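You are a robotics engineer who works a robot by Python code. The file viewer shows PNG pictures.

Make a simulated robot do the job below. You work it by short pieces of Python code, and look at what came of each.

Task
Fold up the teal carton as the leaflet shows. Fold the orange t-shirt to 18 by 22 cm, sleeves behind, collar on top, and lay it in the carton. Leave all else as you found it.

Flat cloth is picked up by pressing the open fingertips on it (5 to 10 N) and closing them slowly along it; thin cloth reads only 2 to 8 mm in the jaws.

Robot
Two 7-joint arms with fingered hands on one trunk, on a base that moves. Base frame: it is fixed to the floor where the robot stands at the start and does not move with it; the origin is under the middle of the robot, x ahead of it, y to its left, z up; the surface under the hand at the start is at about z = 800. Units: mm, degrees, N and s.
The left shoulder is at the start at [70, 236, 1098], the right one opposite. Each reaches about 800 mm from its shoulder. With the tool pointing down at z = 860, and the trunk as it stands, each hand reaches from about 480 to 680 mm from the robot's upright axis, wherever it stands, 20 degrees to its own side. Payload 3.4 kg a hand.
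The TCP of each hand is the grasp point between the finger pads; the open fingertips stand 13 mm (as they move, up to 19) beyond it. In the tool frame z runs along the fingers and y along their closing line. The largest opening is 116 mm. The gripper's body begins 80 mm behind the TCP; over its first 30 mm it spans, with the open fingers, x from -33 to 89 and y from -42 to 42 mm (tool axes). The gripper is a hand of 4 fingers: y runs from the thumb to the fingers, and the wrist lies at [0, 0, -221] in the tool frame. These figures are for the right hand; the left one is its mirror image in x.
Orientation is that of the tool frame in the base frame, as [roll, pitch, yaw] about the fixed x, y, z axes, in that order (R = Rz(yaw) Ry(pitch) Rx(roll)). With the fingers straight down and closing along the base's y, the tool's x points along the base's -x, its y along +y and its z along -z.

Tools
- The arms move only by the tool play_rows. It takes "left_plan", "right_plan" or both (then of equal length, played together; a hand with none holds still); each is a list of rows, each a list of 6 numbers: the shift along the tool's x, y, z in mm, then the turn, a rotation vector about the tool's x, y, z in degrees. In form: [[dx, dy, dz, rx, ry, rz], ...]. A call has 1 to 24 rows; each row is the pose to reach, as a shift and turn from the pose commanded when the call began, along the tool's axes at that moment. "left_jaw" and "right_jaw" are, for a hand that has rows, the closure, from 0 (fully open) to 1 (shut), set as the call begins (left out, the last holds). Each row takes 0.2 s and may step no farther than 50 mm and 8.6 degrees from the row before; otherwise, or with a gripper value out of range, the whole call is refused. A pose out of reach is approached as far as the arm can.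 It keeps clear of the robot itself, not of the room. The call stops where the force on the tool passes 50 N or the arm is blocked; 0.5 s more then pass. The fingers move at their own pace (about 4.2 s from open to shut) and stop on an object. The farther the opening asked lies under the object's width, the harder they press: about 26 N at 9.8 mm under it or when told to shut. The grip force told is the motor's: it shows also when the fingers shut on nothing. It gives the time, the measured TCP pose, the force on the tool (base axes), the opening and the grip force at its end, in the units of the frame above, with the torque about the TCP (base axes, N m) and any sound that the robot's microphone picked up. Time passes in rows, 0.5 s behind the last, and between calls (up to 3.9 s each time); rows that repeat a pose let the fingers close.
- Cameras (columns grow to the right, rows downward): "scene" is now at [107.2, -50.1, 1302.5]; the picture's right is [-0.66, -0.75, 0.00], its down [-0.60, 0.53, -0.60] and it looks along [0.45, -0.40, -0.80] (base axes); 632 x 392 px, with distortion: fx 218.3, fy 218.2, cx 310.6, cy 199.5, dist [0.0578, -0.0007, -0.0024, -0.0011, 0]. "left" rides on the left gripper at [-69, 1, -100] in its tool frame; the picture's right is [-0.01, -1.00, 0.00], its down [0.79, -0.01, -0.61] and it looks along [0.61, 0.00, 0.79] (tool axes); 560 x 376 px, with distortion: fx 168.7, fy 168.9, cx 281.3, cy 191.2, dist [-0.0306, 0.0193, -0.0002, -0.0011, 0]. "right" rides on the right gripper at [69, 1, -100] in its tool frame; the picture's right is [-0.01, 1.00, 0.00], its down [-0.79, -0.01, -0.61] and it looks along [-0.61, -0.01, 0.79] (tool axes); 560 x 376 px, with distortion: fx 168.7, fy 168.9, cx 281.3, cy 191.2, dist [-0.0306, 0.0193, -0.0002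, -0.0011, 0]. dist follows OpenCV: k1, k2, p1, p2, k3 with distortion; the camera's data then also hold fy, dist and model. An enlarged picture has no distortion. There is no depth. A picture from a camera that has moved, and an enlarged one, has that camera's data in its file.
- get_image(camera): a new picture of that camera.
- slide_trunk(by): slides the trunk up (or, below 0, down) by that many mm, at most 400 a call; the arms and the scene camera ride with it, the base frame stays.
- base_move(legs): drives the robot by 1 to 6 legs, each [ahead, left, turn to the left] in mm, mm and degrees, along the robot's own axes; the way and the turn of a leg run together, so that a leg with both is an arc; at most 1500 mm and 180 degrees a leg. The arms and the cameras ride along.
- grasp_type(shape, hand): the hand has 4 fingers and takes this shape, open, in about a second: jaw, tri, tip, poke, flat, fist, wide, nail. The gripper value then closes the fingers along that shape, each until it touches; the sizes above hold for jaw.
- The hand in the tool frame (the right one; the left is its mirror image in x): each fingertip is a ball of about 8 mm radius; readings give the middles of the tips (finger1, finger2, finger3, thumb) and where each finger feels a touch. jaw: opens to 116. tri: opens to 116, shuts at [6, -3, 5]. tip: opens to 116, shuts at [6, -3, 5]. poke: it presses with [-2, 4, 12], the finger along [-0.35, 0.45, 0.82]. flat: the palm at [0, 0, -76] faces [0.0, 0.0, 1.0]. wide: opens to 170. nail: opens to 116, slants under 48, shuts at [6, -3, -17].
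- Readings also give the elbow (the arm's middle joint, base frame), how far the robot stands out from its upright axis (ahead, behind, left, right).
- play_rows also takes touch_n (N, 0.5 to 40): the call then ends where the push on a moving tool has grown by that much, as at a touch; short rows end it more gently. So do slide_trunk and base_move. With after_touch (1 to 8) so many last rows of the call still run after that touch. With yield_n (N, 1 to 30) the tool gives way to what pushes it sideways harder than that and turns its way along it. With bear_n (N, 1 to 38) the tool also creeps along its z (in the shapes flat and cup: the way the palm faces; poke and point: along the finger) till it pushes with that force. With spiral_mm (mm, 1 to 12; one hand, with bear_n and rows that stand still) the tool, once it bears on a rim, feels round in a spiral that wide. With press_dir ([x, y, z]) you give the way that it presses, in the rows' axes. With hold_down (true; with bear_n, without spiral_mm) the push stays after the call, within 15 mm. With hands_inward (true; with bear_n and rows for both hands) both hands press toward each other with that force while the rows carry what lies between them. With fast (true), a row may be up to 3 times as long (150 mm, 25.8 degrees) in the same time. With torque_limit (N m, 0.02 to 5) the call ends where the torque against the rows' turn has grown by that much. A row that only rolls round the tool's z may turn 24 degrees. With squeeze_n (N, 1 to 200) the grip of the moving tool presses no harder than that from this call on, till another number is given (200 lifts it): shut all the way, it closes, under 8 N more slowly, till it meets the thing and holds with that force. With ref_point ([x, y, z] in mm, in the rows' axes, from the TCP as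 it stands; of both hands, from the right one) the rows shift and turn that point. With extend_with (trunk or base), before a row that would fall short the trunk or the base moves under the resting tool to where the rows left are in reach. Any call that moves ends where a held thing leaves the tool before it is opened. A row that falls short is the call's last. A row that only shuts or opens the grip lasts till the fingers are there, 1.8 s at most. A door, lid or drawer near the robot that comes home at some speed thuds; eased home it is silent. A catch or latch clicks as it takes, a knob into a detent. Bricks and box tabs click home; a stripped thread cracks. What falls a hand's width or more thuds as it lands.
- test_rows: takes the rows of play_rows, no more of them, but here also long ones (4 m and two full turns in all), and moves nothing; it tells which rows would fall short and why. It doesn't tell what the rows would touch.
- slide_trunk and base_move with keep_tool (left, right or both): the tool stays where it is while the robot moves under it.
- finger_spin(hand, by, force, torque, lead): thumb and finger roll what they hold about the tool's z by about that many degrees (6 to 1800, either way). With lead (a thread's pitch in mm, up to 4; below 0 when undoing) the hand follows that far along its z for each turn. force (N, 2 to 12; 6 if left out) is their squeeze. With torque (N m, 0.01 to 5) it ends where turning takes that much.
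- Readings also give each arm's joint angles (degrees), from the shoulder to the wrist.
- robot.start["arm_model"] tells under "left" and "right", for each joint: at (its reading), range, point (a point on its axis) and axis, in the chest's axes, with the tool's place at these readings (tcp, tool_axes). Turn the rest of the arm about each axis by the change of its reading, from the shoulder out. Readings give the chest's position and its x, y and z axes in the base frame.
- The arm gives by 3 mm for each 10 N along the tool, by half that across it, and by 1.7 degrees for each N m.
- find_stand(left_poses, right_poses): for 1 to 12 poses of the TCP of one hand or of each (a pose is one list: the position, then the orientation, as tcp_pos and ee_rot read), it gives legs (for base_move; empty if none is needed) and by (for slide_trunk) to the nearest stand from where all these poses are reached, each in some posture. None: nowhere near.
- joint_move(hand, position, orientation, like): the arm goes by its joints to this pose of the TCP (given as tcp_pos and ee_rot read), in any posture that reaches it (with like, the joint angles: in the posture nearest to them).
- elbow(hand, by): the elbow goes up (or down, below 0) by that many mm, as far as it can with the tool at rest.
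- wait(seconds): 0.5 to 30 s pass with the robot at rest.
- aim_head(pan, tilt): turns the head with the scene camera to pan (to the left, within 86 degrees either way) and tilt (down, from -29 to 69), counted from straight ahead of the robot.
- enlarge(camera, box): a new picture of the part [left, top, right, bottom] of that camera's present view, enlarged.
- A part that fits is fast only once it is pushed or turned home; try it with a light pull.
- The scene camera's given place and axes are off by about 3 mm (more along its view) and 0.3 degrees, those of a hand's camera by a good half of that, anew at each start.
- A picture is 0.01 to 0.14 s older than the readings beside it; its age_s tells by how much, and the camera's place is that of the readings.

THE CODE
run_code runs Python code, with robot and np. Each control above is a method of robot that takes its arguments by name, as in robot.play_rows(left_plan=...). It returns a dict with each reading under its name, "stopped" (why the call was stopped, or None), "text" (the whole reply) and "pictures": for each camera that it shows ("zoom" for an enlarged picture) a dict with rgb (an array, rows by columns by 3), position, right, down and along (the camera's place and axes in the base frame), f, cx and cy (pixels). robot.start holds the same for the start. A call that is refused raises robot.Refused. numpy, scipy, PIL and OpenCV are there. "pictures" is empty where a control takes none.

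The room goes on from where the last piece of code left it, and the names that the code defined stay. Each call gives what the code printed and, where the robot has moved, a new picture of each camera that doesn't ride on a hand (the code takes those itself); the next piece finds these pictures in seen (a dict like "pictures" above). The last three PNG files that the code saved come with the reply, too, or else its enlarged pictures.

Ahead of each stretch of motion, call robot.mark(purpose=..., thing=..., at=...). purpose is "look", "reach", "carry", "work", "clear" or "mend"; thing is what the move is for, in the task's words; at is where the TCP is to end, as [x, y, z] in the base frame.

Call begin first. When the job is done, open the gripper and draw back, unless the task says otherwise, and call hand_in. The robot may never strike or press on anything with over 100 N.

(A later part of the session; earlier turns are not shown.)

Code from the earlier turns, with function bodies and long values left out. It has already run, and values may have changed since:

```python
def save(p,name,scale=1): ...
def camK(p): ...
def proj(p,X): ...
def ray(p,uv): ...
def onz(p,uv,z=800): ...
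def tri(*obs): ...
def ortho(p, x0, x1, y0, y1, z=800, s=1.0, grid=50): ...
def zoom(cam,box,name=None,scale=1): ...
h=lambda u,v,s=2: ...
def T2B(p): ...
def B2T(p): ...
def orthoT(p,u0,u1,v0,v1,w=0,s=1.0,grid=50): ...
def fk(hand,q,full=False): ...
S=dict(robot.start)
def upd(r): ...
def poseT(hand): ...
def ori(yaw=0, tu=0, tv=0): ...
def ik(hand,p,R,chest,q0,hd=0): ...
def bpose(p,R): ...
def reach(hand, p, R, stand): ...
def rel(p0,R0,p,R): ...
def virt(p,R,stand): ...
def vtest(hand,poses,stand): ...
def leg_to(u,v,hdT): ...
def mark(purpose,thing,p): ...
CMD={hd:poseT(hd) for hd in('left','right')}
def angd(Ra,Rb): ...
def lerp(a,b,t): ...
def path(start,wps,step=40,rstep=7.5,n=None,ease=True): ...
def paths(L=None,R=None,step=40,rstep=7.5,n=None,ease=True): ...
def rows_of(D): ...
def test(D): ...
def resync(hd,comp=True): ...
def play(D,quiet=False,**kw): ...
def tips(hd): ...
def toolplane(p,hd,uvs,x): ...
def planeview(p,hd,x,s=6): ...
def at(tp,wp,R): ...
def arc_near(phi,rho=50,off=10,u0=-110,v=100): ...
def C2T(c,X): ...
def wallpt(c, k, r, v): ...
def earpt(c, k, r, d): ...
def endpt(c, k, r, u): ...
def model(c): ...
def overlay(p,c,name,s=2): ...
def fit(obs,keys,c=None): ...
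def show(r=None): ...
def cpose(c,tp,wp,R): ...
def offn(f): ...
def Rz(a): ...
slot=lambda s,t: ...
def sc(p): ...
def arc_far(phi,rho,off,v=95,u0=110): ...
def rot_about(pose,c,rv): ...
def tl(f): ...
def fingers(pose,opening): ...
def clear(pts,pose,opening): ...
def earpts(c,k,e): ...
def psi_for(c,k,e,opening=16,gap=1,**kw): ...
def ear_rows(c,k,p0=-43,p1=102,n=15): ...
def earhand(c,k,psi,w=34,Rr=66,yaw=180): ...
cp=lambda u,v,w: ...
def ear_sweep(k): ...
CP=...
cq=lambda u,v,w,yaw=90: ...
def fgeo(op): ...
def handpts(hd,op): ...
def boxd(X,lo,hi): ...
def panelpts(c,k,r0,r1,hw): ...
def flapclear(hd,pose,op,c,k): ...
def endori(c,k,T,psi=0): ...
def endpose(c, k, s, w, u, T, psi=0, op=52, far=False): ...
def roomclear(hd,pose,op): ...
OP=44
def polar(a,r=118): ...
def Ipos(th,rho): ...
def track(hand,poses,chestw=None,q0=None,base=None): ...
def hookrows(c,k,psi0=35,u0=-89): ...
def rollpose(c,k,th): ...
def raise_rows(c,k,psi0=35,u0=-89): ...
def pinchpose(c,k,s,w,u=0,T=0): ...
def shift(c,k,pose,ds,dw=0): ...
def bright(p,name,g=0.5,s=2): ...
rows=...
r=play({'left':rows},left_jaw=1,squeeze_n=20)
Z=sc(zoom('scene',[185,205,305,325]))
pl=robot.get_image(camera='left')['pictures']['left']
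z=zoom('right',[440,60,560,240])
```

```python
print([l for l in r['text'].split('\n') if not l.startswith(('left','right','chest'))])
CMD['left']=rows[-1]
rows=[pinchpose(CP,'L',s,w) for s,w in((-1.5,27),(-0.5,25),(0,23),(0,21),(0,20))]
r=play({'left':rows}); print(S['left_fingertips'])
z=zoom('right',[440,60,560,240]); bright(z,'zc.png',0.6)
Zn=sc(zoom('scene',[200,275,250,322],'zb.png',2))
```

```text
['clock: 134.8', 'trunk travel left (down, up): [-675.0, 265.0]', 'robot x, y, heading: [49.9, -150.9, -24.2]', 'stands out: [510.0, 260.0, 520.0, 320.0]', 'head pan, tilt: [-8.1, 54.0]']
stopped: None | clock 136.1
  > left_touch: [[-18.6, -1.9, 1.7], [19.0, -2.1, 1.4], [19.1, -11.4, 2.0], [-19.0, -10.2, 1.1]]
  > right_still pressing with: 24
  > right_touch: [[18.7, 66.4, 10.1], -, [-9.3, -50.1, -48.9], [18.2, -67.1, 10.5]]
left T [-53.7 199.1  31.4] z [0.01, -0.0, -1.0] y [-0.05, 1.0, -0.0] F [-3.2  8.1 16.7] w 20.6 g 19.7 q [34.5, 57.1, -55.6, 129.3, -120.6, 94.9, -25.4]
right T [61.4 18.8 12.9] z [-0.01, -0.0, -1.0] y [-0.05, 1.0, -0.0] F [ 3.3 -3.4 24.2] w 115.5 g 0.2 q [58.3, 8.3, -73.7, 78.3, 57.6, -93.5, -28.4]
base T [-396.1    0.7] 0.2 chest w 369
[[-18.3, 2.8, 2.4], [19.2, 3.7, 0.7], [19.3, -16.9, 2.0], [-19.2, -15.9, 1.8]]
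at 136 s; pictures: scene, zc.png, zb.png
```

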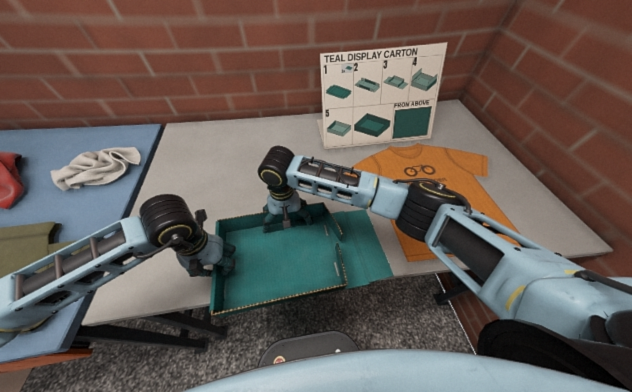

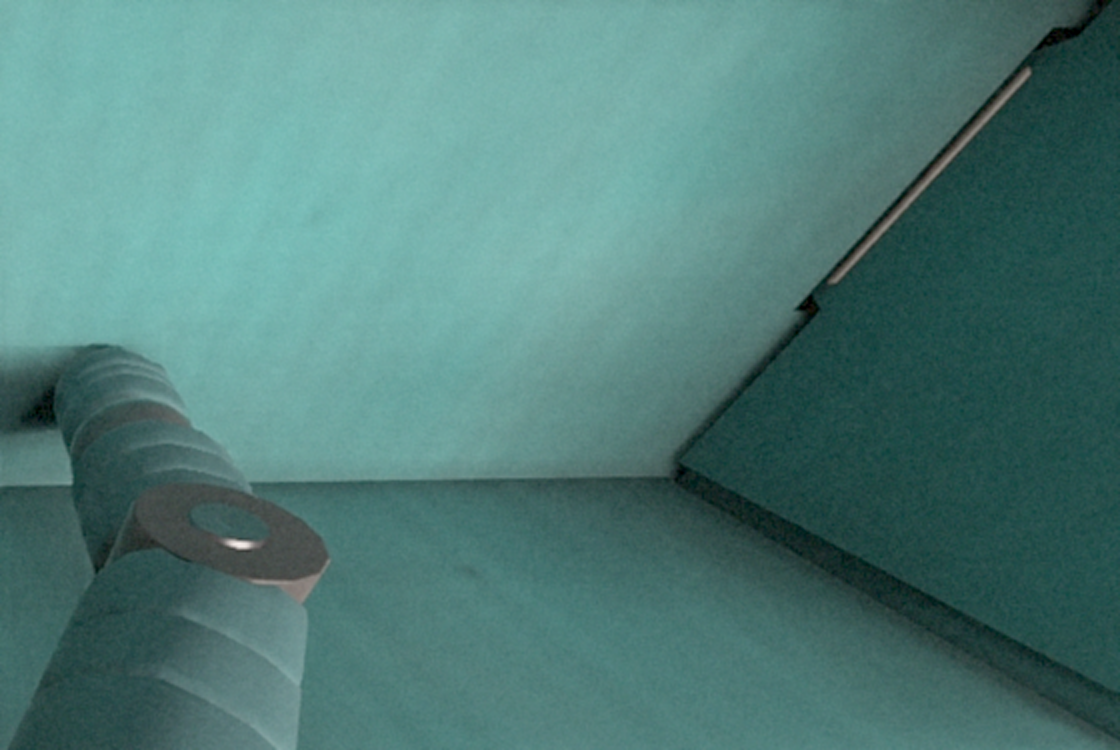

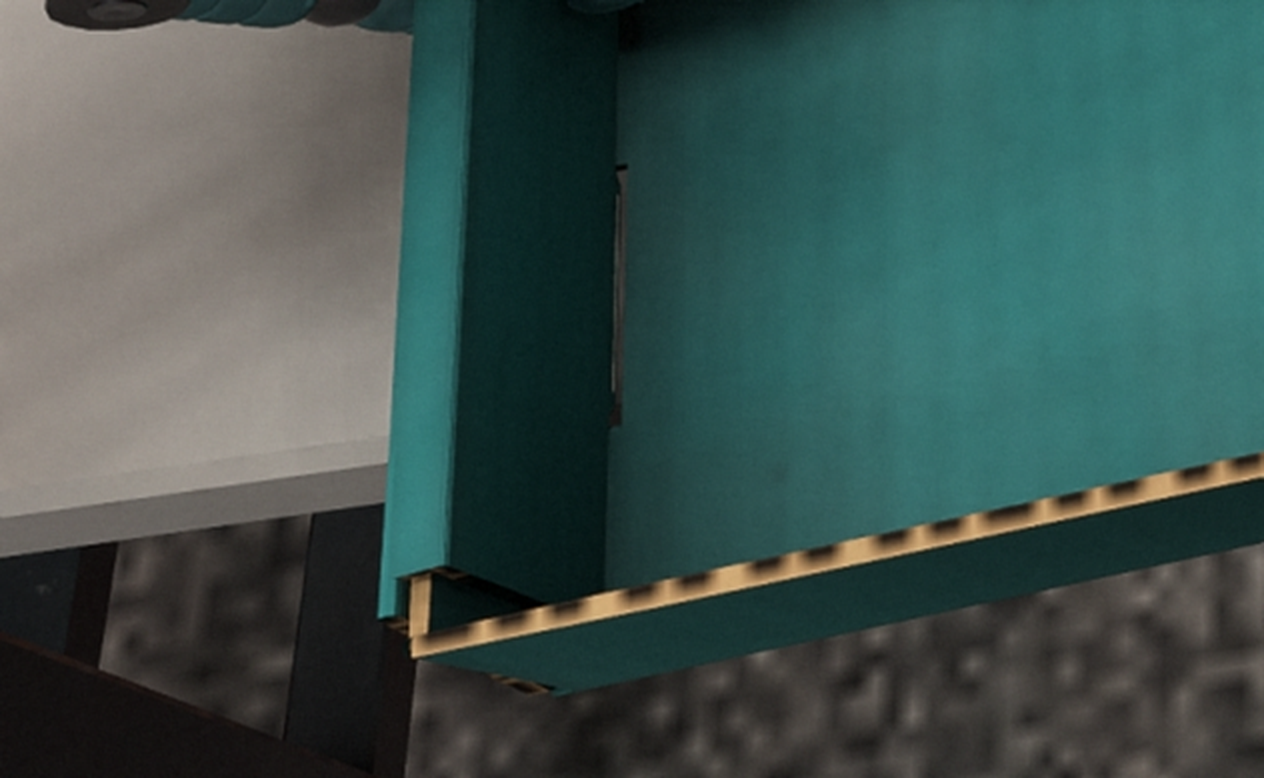

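```python
print(r['text'])
Zt=zoom('right',[490,80,560,170]); bright(Zt,'zc.png',0.6)
Zn=sc(zoom('scene',[215,280,235,304])); bright(Zn,'zb.png',0.55)
Zr=sc(zoom('scene',[380,232,400,272])); bright(Zr,'za.png',0.9)
```

```text
clock: 136.1
left_tcp_pos: [443.8, -111.5, 831.4]
left_ee_rot: [-179.8, 0.3, 158.6]
left_contact_force: [0.4, 8.7, 16.7]
left_ft_torque: [-0.06, -0.05, 0.09]
left_grip_width: 20.6
left_gripper_force: 19.7
left_shape: jaw
left_fingertips: [[-18.3, 2.8, 2.4], [19.2, 3.7, 0.7], [19.3, -16.9, 2.0], [-19.2, -15.9, 1.8]]
left_touch: [[-18.6, -1.9, 1.7], [19.0, -2.1, 1.4], [19.1, -11.4, 2.0], [-19.0, -10.2, 1.1]]
left_joint angles: [34.5, 57.1, -55.6, 129.3, -120.6, 94.9, -25.4]
left_elbow: [399.0, 190.0, 1039.0]
right_tcp_pos: [474.3, -323.2, 812.9]
right_ee_rot: [-180.0, -0.5, 158.7]
right_contact_force: [1.6, -4.5, 24.2]
right_still pressing with: 24
right_ft_torque: [0.22, 0.41, 0.21]
right_grip_width: 115.5
right_gripper_force: 0.2
right_shape: jaw
right_fingertips: [[17.8, 64.8, 4.8], [-19.1, 66.4, 5.3], [-19.2, -65.4, 3.8], [18.4, -65.9, 5.1]]
right_touch: [[18.7, 66.4, 10.1], -, [-9.3, -50.1, -48.9], [18.2, -67.1, 10.5]]
right_joint angles: [58.3, 8.3, -73.7, 78.3, 57.6, -93.5, -28.4]
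right_elbow: [230.0, -503.0, 1031.0]
left joints allow a turn about the tool's z of: [150.0, -210.0]
trunk travel left (down, up): [-675.0, 265.0]
robot x, y, heading: [50.0, -151.0, -24.2]
stands out: [510.0, 260.0, 520.0, 320.0]
chest position: [49.1, -149.3, 1169.3]
chest axes: [[0.9126, -0.409, 0.0016], [0.409, 0.9126, -0.0006], [-0.0013, 0.0012, 1.0]]
head pan, tilt: [-8.1, 54.0]
at 136 s; pictures: zc.png, zb.png, za.png
```

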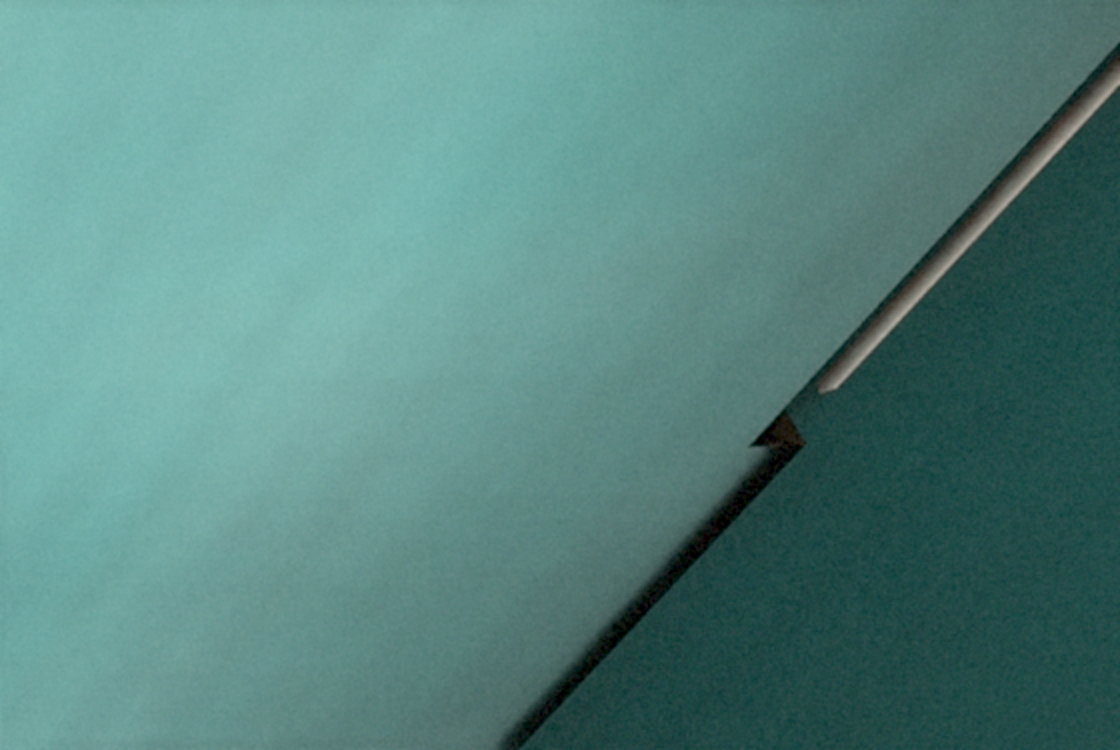

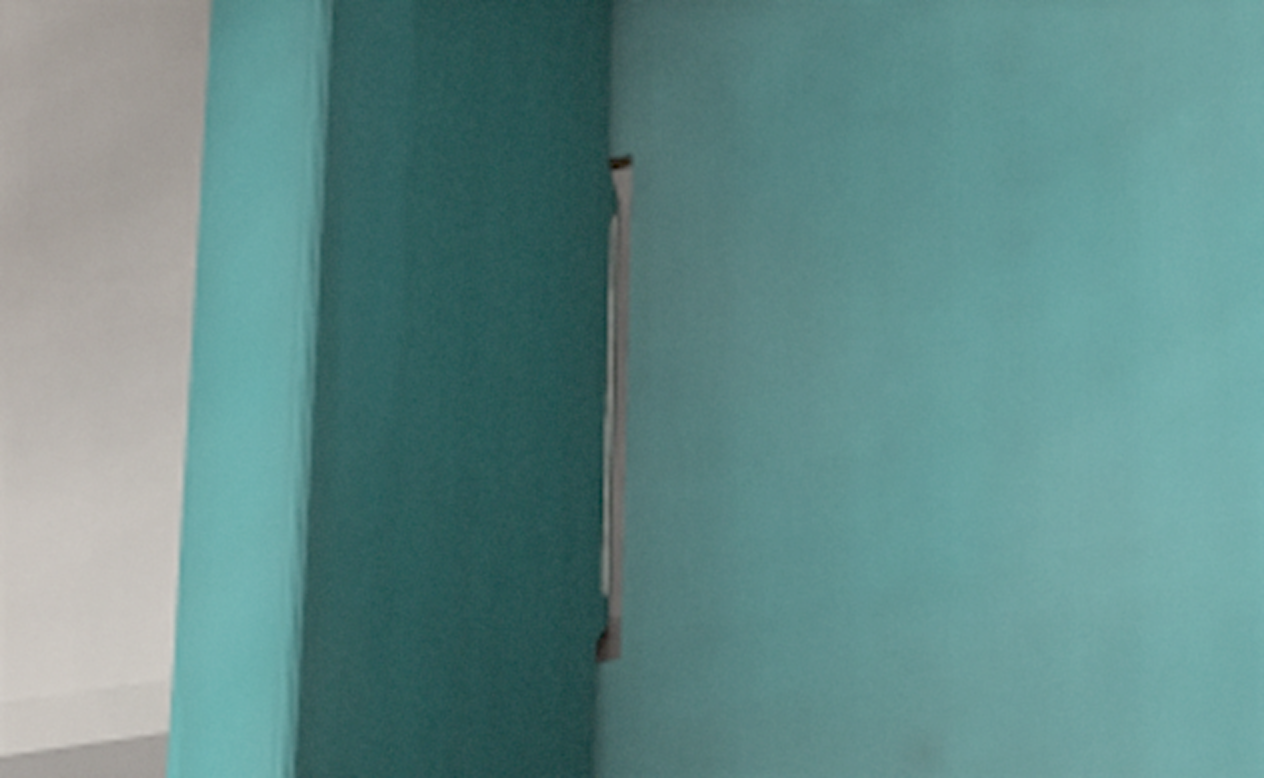

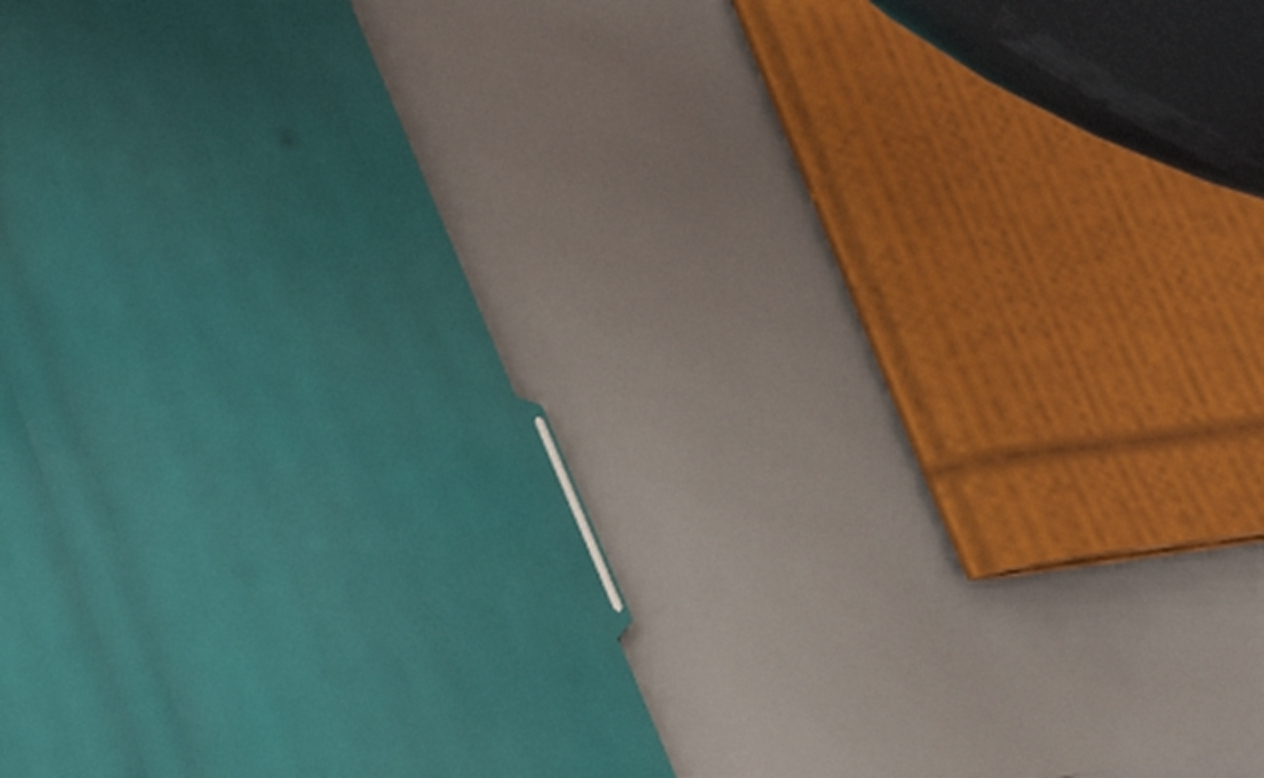

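```python
def toC(X): return (B2T(X)-[CP['u'],CP['v'],0])@Rz(CP['yaw'])
A=toC(onz(Zt,[h(752,445),h(1120,42),h(805,443),h(522,750),h(828,386),h(1120,72)],802)); print(A,toC(Zt['position']))
B=toC(onz(Zn,[h(632,160),h(621,655),h(610,150),h(595,680),h(618,215),h(608,605),h(614,220),h(605,590),h(332,0),h(296,778),h(210,0),h(170,778)],802)); print(B,toC(Zn['position']))
print(toC(onz(Zn,[h(332,0),h(296,778),h(210,0),h(170,778)],866)))
print(toC(onz(Zr,[h(513,398),h(620,642),h(541,405),h(631,622),h(540,420),h(618,608)],802)))
```

```text
[[ 76.6 140.5   2. ]
 [ 49.2 140.4   2. ]
 [ 76.4 144.6   2. ]
 [104.4 145.2   2. ]
 [ 72.  142.2   2. ]
 [ 51.  142.3   2. ]] [ 38.5 -32.9 114.6]
[[-41.8 138.9   2. ]
 [-78.2 138.4   2. ]
 [-40.8 140.6   2. ]
 [-79.6 140.3   2. ]
 [-45.8 139.8   2. ]
 [-74.4 139.5   2. ]
 [-46.2 140.1   2. ]
 [-73.3 139.8   2. ]
 [-25.  162.4   2. ]
 [-82.3 161.6   2. ]
 [-23.2 171.8   2. ]
 [-80.6 170.8   2. ]] [-232.1  -40.4  571.9]
[[-48.3 139.6  66. ]
 [-99.2 139.   66. ]
 [-46.7 148.   66. ]
 [-97.6 147.1  66. ]]
[[ -36.7 -281.2    2. ]
 [ -72.2 -282.2    2. ]
 [ -38.4 -284.6    2. ]
 [ -69.9 -284.7    2. ]
 [ -40.5 -283.6    2. ]
 [ -67.8 -283.8    2. ]]
at 136 s; pictures: none, as the robot has not moved
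```

```python
CMD['left']=rows[-1]
rows=[pinchpose(CP,'L',s,w) for s,w in((1,19),(1.5,17),(2,15),(2,13),(2,11),(2,10))]
r=play({'left':rows},left_jaw=1,squeeze_n=200); print(S['left_fingertips'])
Zt=zoom('right',[490,80,560,170]); bright(Zt,'zc.png',0.6)
```

```text
stopped: None | clock 137.9
  > left_touch: [[-18.8, -2.8, 0.9], [18.8, -2.8, 0.1], [19.3, -12.5, 0.0], [-18.4, -12.0, 0.9]]
  > right_still pressing with: 24
  > right_touch: [[17.8, 65.5, 10.2], [-8.6, 48.3, -51.3], [-9.2, -49.9, -49.0], [18.0, -66.8, 9.6]]
  > heard: click, click
left T [-53.6 200.   29.3] z [0.01, -0.01, -1.0] y [-0.05, 1.0, -0.01] F [-4.   7.9 39.7] w 22.7 g 26.4 q [34.0, 57.6, -55.5, 129.1, -120.7, 93.8, -25.9]
right T [61.3 18.2 13. ] z [-0.01, 0.0, -1.0] y [-0.05, 1.0, 0.0] F [ 5.6 -3.4 22.3] w 115.0 g 0.1 q [58.3, 8.3, -73.7, 78.2, 57.6, -93.3, -28.6]
base T [-396.2    0.8] 0.2 chest w 369
[[-18.8, 2.3, 0.0], [19.4, 1.5, 0.1], [18.4, -16.8, 1.0], [-18.8, -16.9, 1.3]]
at 138 s; pictures: scene, zc.png
```

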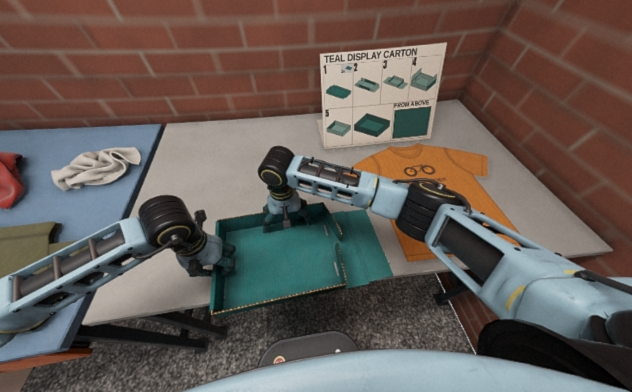

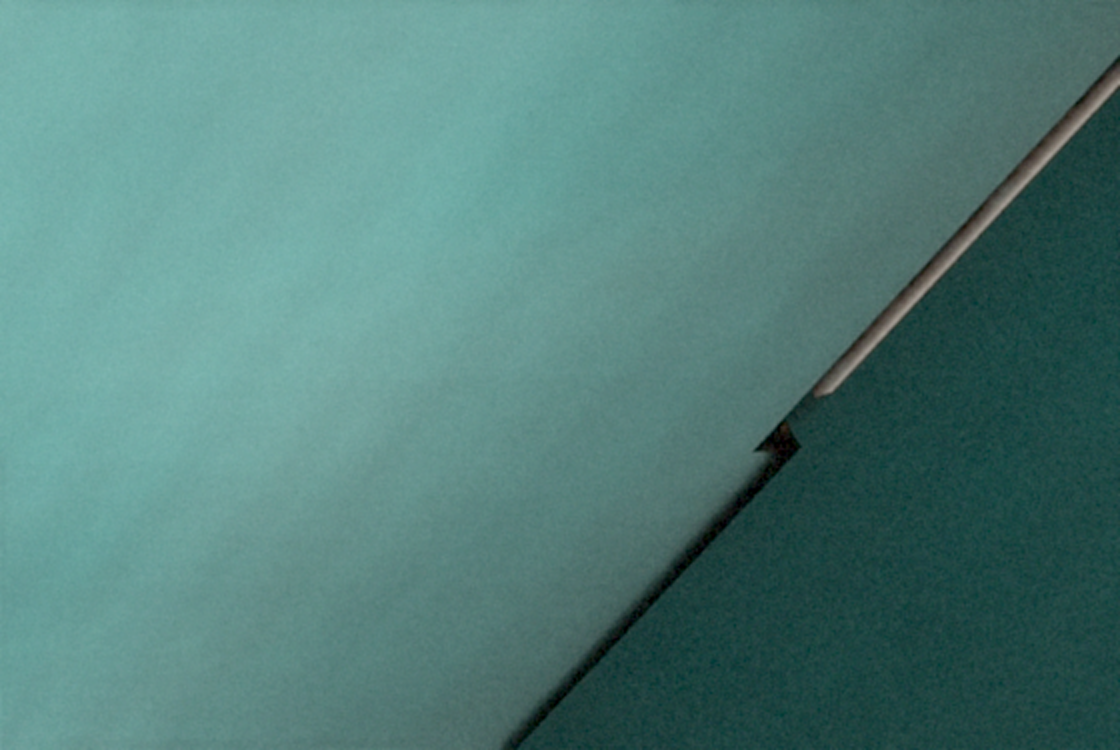

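```python
CMD['left']=rows[-1]; CP.update(L=90,L2=90,L3=90,NL=90,FL=90,N=87,F=87,v=47)
mark('carry','teal carton',(-63,198,32))
pR=poseT('right')[0]; resync('right'); RR=CMD['right'][1]
CN=dict(CP); CN.update(u=-63,v=47,yaw=0)
Lrows=[pinchpose(CP,'L',2.5,w) for w in(17,23,25,25,25)]
Lrows+=path(Lrows[-1],[pinchpose(CN,'L',2.5,25)],n=6)
Rrows=[(np.array([pR[0],pR[1],w]),RR) for w in(12,28,52,78,98)]
Rrows+=path(Rrows[-1],[((10,-130,118),ori(90,0,12))],n=6)
D={'left':Lrows,'right':Rrows}
if test(D):
    r=play(D,right_jaw=1-OP/116)
    Z=sc(zoom('scene',[170,185,410,345])); overlay(Z,CN,'o.png')
for T,psi in((55,0),(55,15),(52,25),(55,35)):
    print(T,psi,[roomclear('right',endpose(CN,'R',s,w,-89,T,psi,OP,True),OP)[0] for s,w in((146,-22),(124,-21))])
```

```text
11 rows: every row is in reach
stopped: None | clock 141.5
  > left_touch: [[-18.8, -2.6, 0.5], [18.5, -3.2, -0.2], [18.4, -12.8, 2.5], [-18.2, -12.4, 1.0]]
left T [-61.8 198.1  30.7] z [0.0, -0.01, -1.0] y [-0.0, 1.0, -0.01] F [ 1.9 -0.5  4.7] w 22.3 g 25.9 q [33.8, 58.6, -55.9, 131.4, -120.5, 94.1, -27.0]
right T [   9.9 -130.1  114.8] z [0.0, 0.2, -0.98] y [-0.0, 0.98, 0.2] F [-0.3  0.5  0.3] w 43.1 g 0.0 q [49.4, 46.4, -51.9, 119.5, 74.5, -97.5, -28.2]
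base T [-396.2    0.7] 0.2 chest w 369
55 0 [5, 6]
55 15 [12, 12]
52 25 [12, 12]
55 35 [12, 12]
at 141 s; pictures: scene, o.png
```

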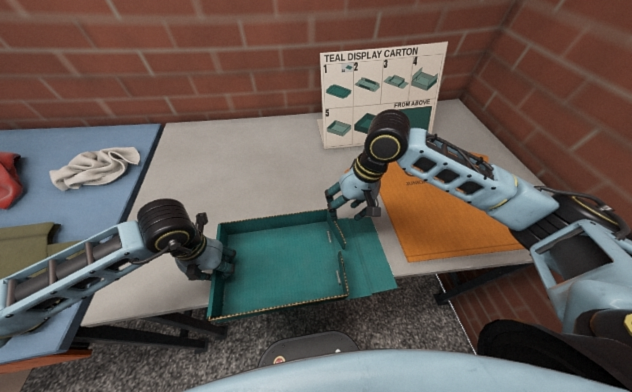

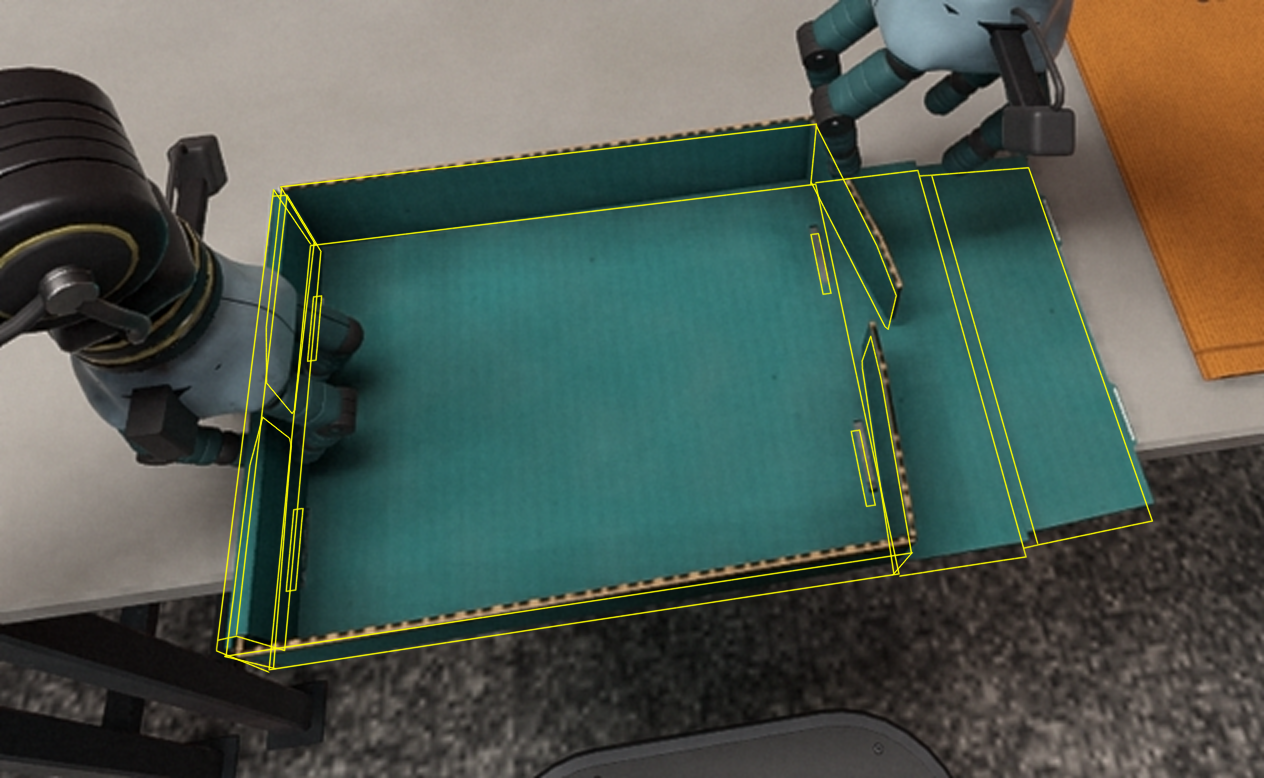

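```python
CP=fit([(Z,h(1153,502),lambda c:endpt(c,'R',131,-103.5)),(Z,h(1027,157),lambda c:endpt(c,'R',131,103.5)),(Z,h(820,257),slot(1,-1)),(Z,h(869,457),slot(-1,-1)),(Z,h(814,118),lambda c:wallpt(c,'F',62,-146.5)),(Z,h(913,540),lambda c:wallpt(c,'N',62,-146.5)),
  (Z,h(283,187),lambda c:wallpt(c,'F',62,146.5)),(Z,h(237,650),lambda c:wallpt(c,'N',62,146.5))],['u','v','yaw','N','F'],CN)
print(C2T(CP,(-103.5,-280,0)),C2T(CP,(-93,-270,0)))
def roll2(c,k):
    out=[]
    for th in range(9,64,9): out.append(rollpose(c,k,th))
    for s,w,T in((-36,93,33),(-35,84,28),(-34,76,23),(-32,69,18),(-30,62,14),(-28,56,11),(-26.5,51,8),(-25.5,46,6)): out.append(endpose(c,k,s,w,0,T,0,OP))
    return out
for psi in(15,0):
    U0=-92
    preR=endpose(CP,'R',146,-22,U0,55,psi,OP,True)
    WR=[((-50,-230,100),ori(90,0,28)),endpose(CP,'R',152,50,U0-6,48,psi,OP,True),endpose(CP,'R',150,8,U0-3,55,psi,OP,True),preR]
    hrR=hookrows(CP,'R',psi,U0)[:9]; h2R=raise_rows(CP,'R',psi,U0); rrR=roll2(CP,'R')
    print(psi,[roomclear('right',q,OP)[0] for q in path(CMD['right'],WR)[-6:]+hrR])
    test({'right':WR+hrR[1::2]+h2R[::2]+rrR[::2]})
```

```text
{'u': -59.8, 'v': 44.7, 'yaw': 0.8, 'N': 87.2, 'F': 88.3} res [ 0.4  1.3 -0.5  0.1  0.5 -1.1 -1.4 -0.4  1.  -0.1  2.1 -1.1 -0.7 -0.2 -1.4  0.4]
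[-159.4 -236.7    0. ] [-149.  -226.6    0. ]
15 [46, 27, 13, 22, 12, 8, 8, 8, 8, 8, 17, 17, 17, 23, 32]
22 rows: every row is in reach
0 [46, 26, 8, 11, 5, 0, 0, 0, 0, 0, 3, 5, 8, 16, 27]
22 rows: every row is in reach
at 141 s; pictures: scene
```

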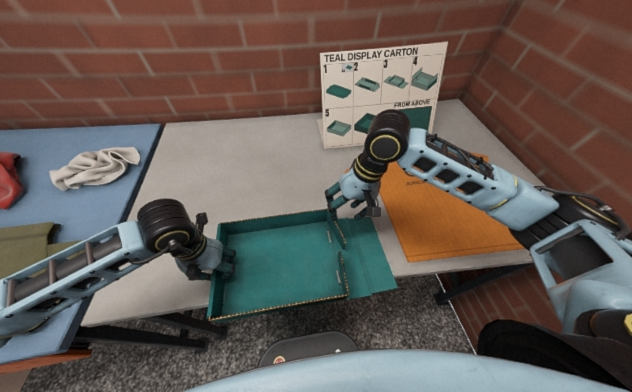

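```python
psi=15;U0=-91
preR=endpose(CP,'R',146,-22,U0,55,psi,OP,True)
WR=[((-50,-230,100),ori(90,0,28)),endpose(CP,'R',152,50,U0-6,48,psi,OP,True),endpose(CP,'R',150,8,U0-3,55,psi,OP,True),preR]
hrR=hookrows(CP,'R',psi,U0)[:9]; h2R=raise_rows(CP,'R',psi,U0); rrR=roll2(CP,'R')
mark('reach','teal carton',preR[0])
pL,RL=CMD['left']
Lrows=[(pL+[0,-d,z],RL) for d,z in((0,0.5),(0,1),(1,2),(2,10),(3,28),(4,48))]
Lrows+=path(Lrows[-1],[(pL+[2,-20,68],RL),cq(0,70,98),cq(0,30,70),cq(0,25,17)],n=15)
Rrows=path(CMD['right'],WR,n=len(Lrows))
D={'left':Lrows,'right':Rrows}
if test(D):
    r=play(D,left_jaw=0)
    r=play({'left':[cq(0,25,15)]*4},bear_n=24,hold_down=True)
    Z=sc(zoom('scene',[190,185,450,365])); overlay(Z,CP,'o.png')
    pr=robot.get_image(camera='right')['pictures']['right'];overlay(pr,CP,'r.png')
    Zn=sc(zoom('scene',[200,215,260,325],'zb.png',2))
```

```text
21 rows: every row is in reach
stopped: None | clock 147.8
left T [-60.3  69.9  17.2] z [-0.0, 0.0, -1.0] y [-0.01, 1.0, 0.0] F [ 0.2 -0.5 -0.5] w 116.0 g 0.1 q [53.1, 33.7, -79.7, 119.7, -121.9, 95.1, -7.7]
right T [-171.  -268.8  -45.2] z [0.2, 0.79, -0.58] y [0.14, 0.56, 0.82] F [-0.7  2.6  0.4] w 43.1 g 0.0 q [82.7, 98.1, -147.5, 111.8, 164.1, -35.7, -142.3]
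base T [-396.2    0.7] 0.2 chest w 370
stopped: None | clock 149.3
  > left_still pressing with: 24
  > left_touch: [[-18.5, 67.1, 10.7], [18.6, 66.9, 8.8], [19.4, -66.0, 10.1], [-19.2, -66.3, 10.5]]
left T [-60.5  69.4  13.2] z [0.01, -0.0, -1.0] y [-0.01, 1.0, -0.0] F [ 0.4  1.5 23.5] w 115.4 g 0.1 q [52.7, 33.8, -80.1, 119.3, -122.6, 94.2, -8.0]
right T [-172.  -268.8  -45.1] z [0.2, 0.79, -0.58] y [0.14, 0.56, 0.82] F [-0.8  2.9 -0.2] w 43.1 g 0.2 q [82.8, 98.0, -147.6, 111.7, 164.3, -35.7, -142.4]
base T [-396.1    0.7] 0.2 chest w 370
at 149 s; pictures: scene, o.png, r.png, zb.png
```

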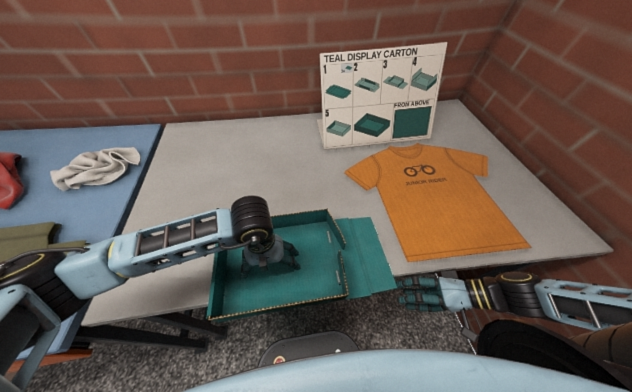

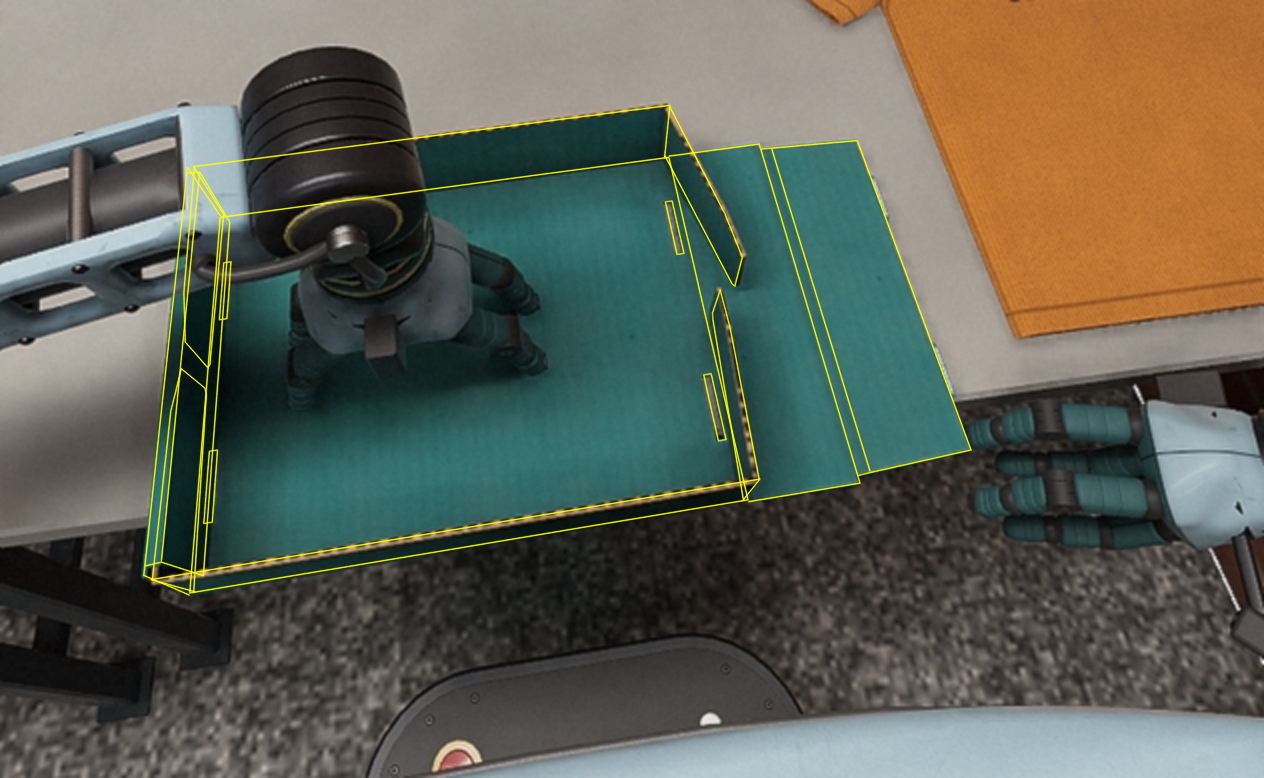

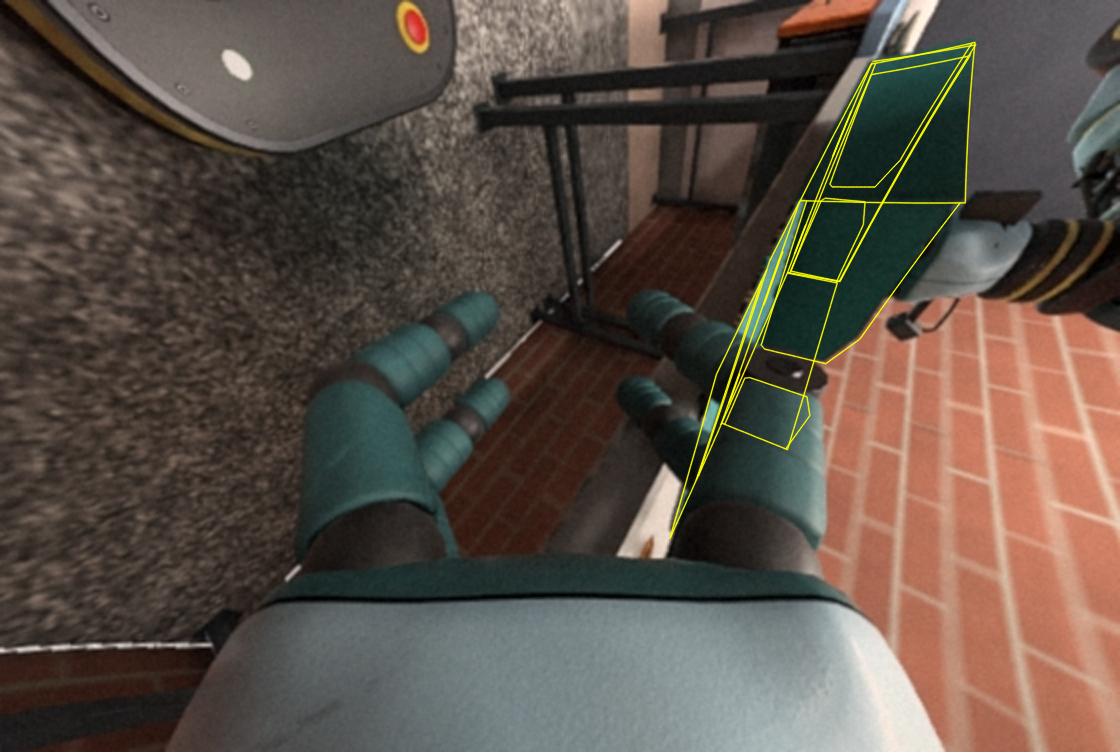

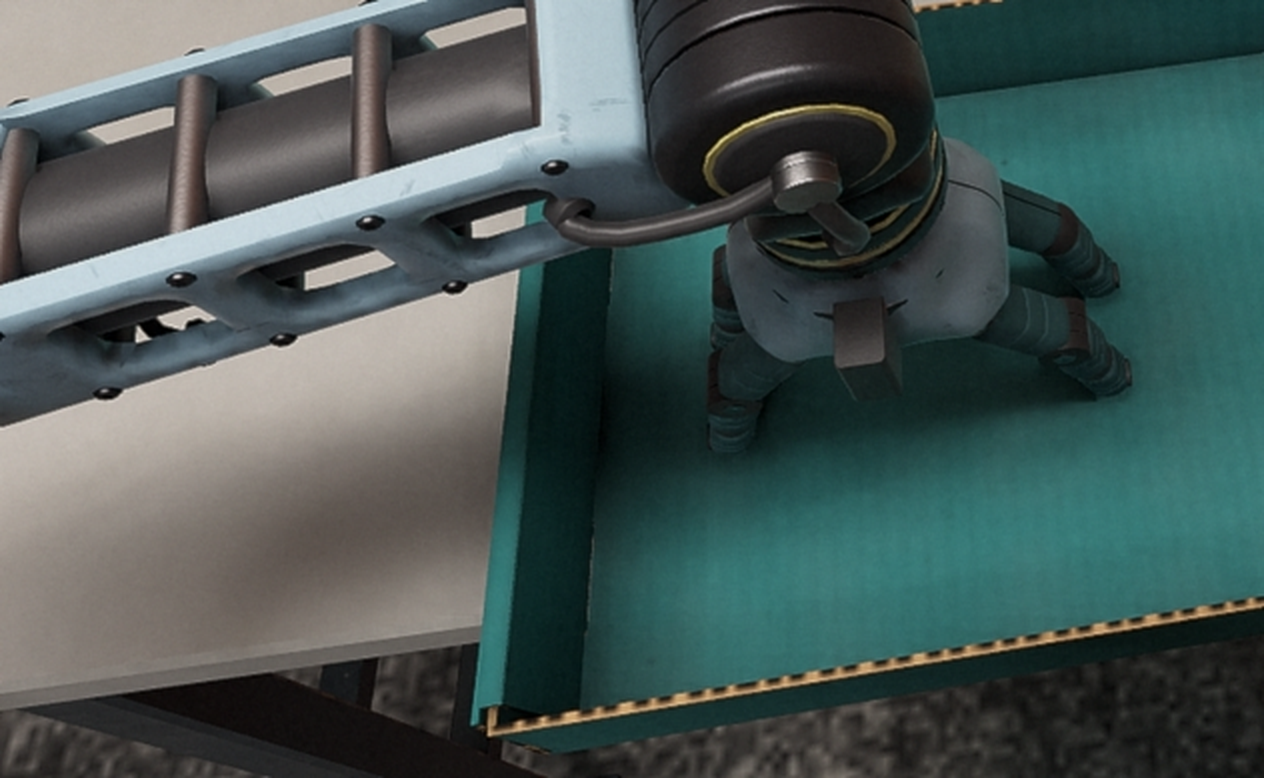

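```python
test({'right':hrR+h2R}); test({'right':hrR[::2]+h2R[::2]+rrR})
for q,e,el in track('right',hrR+h2R+rrR)[::2]: print(q,round(e,1),el)
```

```text
20 rows: right hand would fall short: row 1, 2 (row 1: joint 3, 5 at its end (1 is at the shoulder); short by 11.0 mm and 0.0 degrees; another posture of the arm reaches the last pose; with extend_with the robot looks for a place from which the rows are in reach)
26 rows: right hand would fall short: row 1 (row 1: joint 3, 5 at its end (1 is at the shoulder); short by 11.0 mm and 0.0 degrees; another posture of the arm reaches the last pose; with extend_with the robot looks for a place from which the rows are in reach)
[  80.7   97.9 -145.   114.4  162.   -33.1 -139.6] 3.9 [-350.6 -507.6  349.8]
[  80.5   98.  -145.   117.5  162.   -30.6 -139.2] 0.1 [-351.1 -507.5  349.9]
[  74.3  105.1 -134.   123.4  150.6  -32.9 -127.6] 0.0 [-380.7 -503.9  364.2]
[  67.3  111.  -122.4  132.   139.6  -32.4 -114.1] 0.0 [-401.4 -498.5  384.4]
[  61.6  114.5 -113.2  140.2  130.5  -30.7 -101.3] 0.0 [-410.1 -494.2  402.2]
[  60.5  112.9 -106.7  142.   124.3  -34.9  -93.1] 1.0 [-400.7 -497.1  402.3]
[  67.2  109.8 -106.9  142.   118.8  -41.8  -86.2] 5.3 [-390.7 -501.1  387.7]
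[  73.5  104.9 -106.6  142.   114.   -48.6  -80.4] 0.8 [-370.4 -505.8  374.2]
[  76.    96.3 -103.7  137.8  113.6  -49.   -73. ] 0.0 [-329.7 -509.2  363.5]
[  78.3   87.2 -101.6  131.9  112.4  -47.3  -63.8] 0.0 [-286.4 -506.   355.5]
[  79.6   79.4 -101.   130.7  108.4  -45.6  -54.8] 0.0 [-250.3 -497.8  350.2]
[  80.2   76.4 -101.3  131.5  104.3  -45.1  -49. ] 0.0 [-236.5 -493.3  348.5]
[  80.4   73.  -102.   131.6  100.1  -44.4  -43.7] 0.0 [-221.8 -487.5  345.9]
[  80.    70.  -102.9  131.1   96.2  -43.6  -39.6] 0.0 [-209.1 -481.5  342.5]
[  83.1   64.4 -104.1  131.7   86.6  -51.3  -26.8] 0.0 [-184.5 -468.6  345.6]
[  85.5   57.5 -105.4  131.    80.8  -60.   -17.2] 0.0 [-156.8 -449.7  348.9]
[  86.6   52.2 -106.7  129.6   78.1  -65.7  -12. ] 0.0 [-137.5 -433.1  350.1]
[  87.    48.  -107.8  128.1   76.7  -69.7   -8.7] 0.0 [-123.5 -418.8  350.2]
at 149 s; pictures: scene
```

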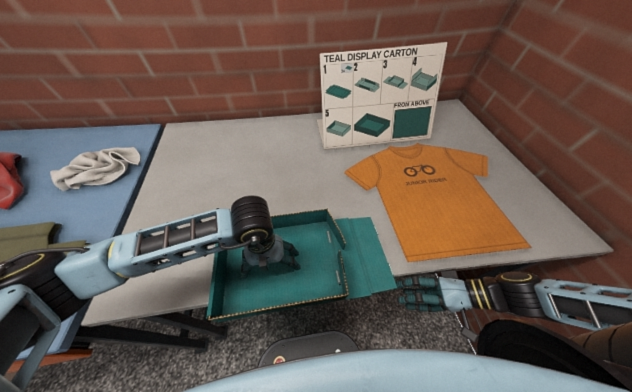

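```python
def hook2(c,k,psi0,u0,T0):
    out=[endpose(c,k,135,-22,u0,(55+T0)/2,(15+psi0)/2,OP,True),endpose(c,k,124,-21,u0,T0,psi0,OP,True)]
    for a in(-7,0,8,16,24,32,39): out.append(endpose(c,k,*polar(a,119),u0,T0-(T0-50)*max(0,a)/39,psi0,OP,True))
    return out
for T0,ps in((58,15),(61,15),(55,11),(58,12),(52,10),(61,18),(50,15)):
    hh=hook2(CP,'R',ps,U0,T0); print(T0,ps,min(roomclear('right',q,OP)[0] for q in hh),end=' '); test({'right':hh+raise_rows(CP,'R',ps,U0)})
```

```text
58 15 5 20 rows: right hand would fall short: row 1, 2, 3 (row 1: joint 3, 5 at its end (1 is at the shoulder); short by 12.0 mm and 2.0 degrees; another posture of the arm reaches the last pose; with extend_with the robot looks for a place from which the rows are in reach)
61 15 0 20 rows: right hand would fall short: row 1, 2, 3, 4 (row 1: joint 3, 5 at its end (1 is at the shoulder); short by 13.0 mm and 3.0 degrees; another posture of the arm reaches the last pose; with extend_with the robot looks for a place from which the rows are in reach)
55 11 7 20 rows: every row is in reach
58 12 1 20 rows: right hand would fall short: row 1, 2, 3 (row 1: joint 3, 5 at its end (1 is at the shoulder); short by 12.0 mm and 2.0 degrees; another posture of the arm reaches the last pose; with extend_with the robot looks for a place from which the rows are in reach)
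52 10 7 20 rows: every row is in reach
61 18 6 20 rows: right hand would fall short: row 1, 2, 3, 4 (row 1: joint 3, 5 at its end (1 is at the shoulder); short by 13.0 mm and 4.0 degrees; another posture of the arm reaches the last pose; with extend_with the robot looks for a place from which the rows are in reach)
50 15 7 20 rows: every row is in reach
at 149 s; pictures: scene
```

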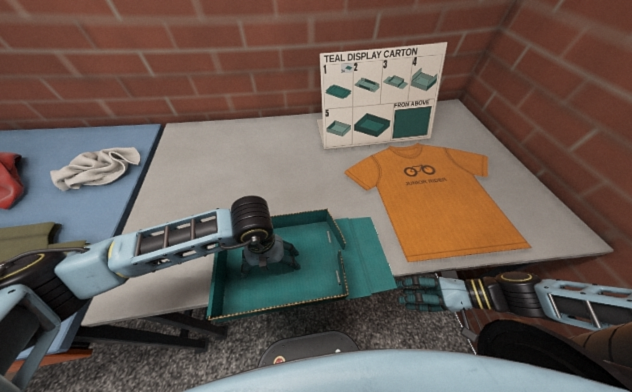

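```python
hh=hook2(CP,'R',10,U0,52); h2R=raise_rows(CP,'R',10,U0)
mark('work','teal carton',rrR[-1][0])
r=play({'right':hh}); 
ok=any(t is not None for t in S.get('right_touch',[])) and 'right_touch' in r
if ok:
    r=play({'right':h2R+rrR[:7]})
Z=sc(zoom('scene',[270,175,450,335])); c=dict(CP); c.update(R=90,R2=31,R3=31,NR=90,FR=90); overlay(Z,c,'o.png'); save(Z,'za.png',2)
pr=robot.get_image(camera='right')['pictures']['right'];overlay(pr,c,'r.png')
```

```text
stopped: None | clock 151.7
  > left_still pressing with: 24
  > left_touch: [[-18.9, 66.1, 10.8], [18.7, 66.9, 10.3], [20.0, -66.0, 9.2], [-19.4, -66.6, 11.1]]
  > right_touch: [-, [-16.2, 40.2, -1.6], -, -]
left T [-60.5  69.6  13.5] z [0.01, 0.0, -1.0] y [-0.01, 1.0, -0.0] F [ 0.3  2.2 23.6] w 116.0 g 0.0 q [52.8, 33.8, -80.0, 119.4, -122.5, 94.4, -7.9]
right T [-171.8 -219.5   53.6] z [0.13, 0.76, -0.64] y [0.1, 0.63, 0.77] F [-1.4 -0.6 -2.7] w 42.9 g 0.1 q [62.8, 112.5, -112.3, 137.9, 129.7, -35.0, -102.1]
base T [-396.2    0.7] 0.2 chest w 369
stopped: None | clock 156.0
  > left_still pressing with: 24
  > left_touch: [[-18.4, 66.0, 10.6], [18.8, 66.3, 9.6], [18.4, -65.7, 10.6], [-19.1, -66.3, 10.0]]
  > right_touch: [-, -, -, [18.5, -32.1, 14.2]]
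left T [-60.5  69.6  13.4] z [0.0, 0.0, -1.0] y [-0.01, 1.0, 0.0] F [-0.2  1.6 23.8] w 115.6 g 0.2 q [52.8, 33.7, -80.1, 119.3, -122.5, 94.5, -7.9]
right T [-58.5 -97.   82. ] z [-0.01, 0.61, -0.79] y [-0.01, 0.79, 0.61] F [-0.1 -1.3  2.1] w 42.1 g 0.0 q [69.2, 70.7, -92.0, 131.4, 93.2, -46.7, -38.8]
base T [-396.2    0.7] 0.2 chest w 369
at 156 s; pictures: scene, o.png, za.png, r.png
```

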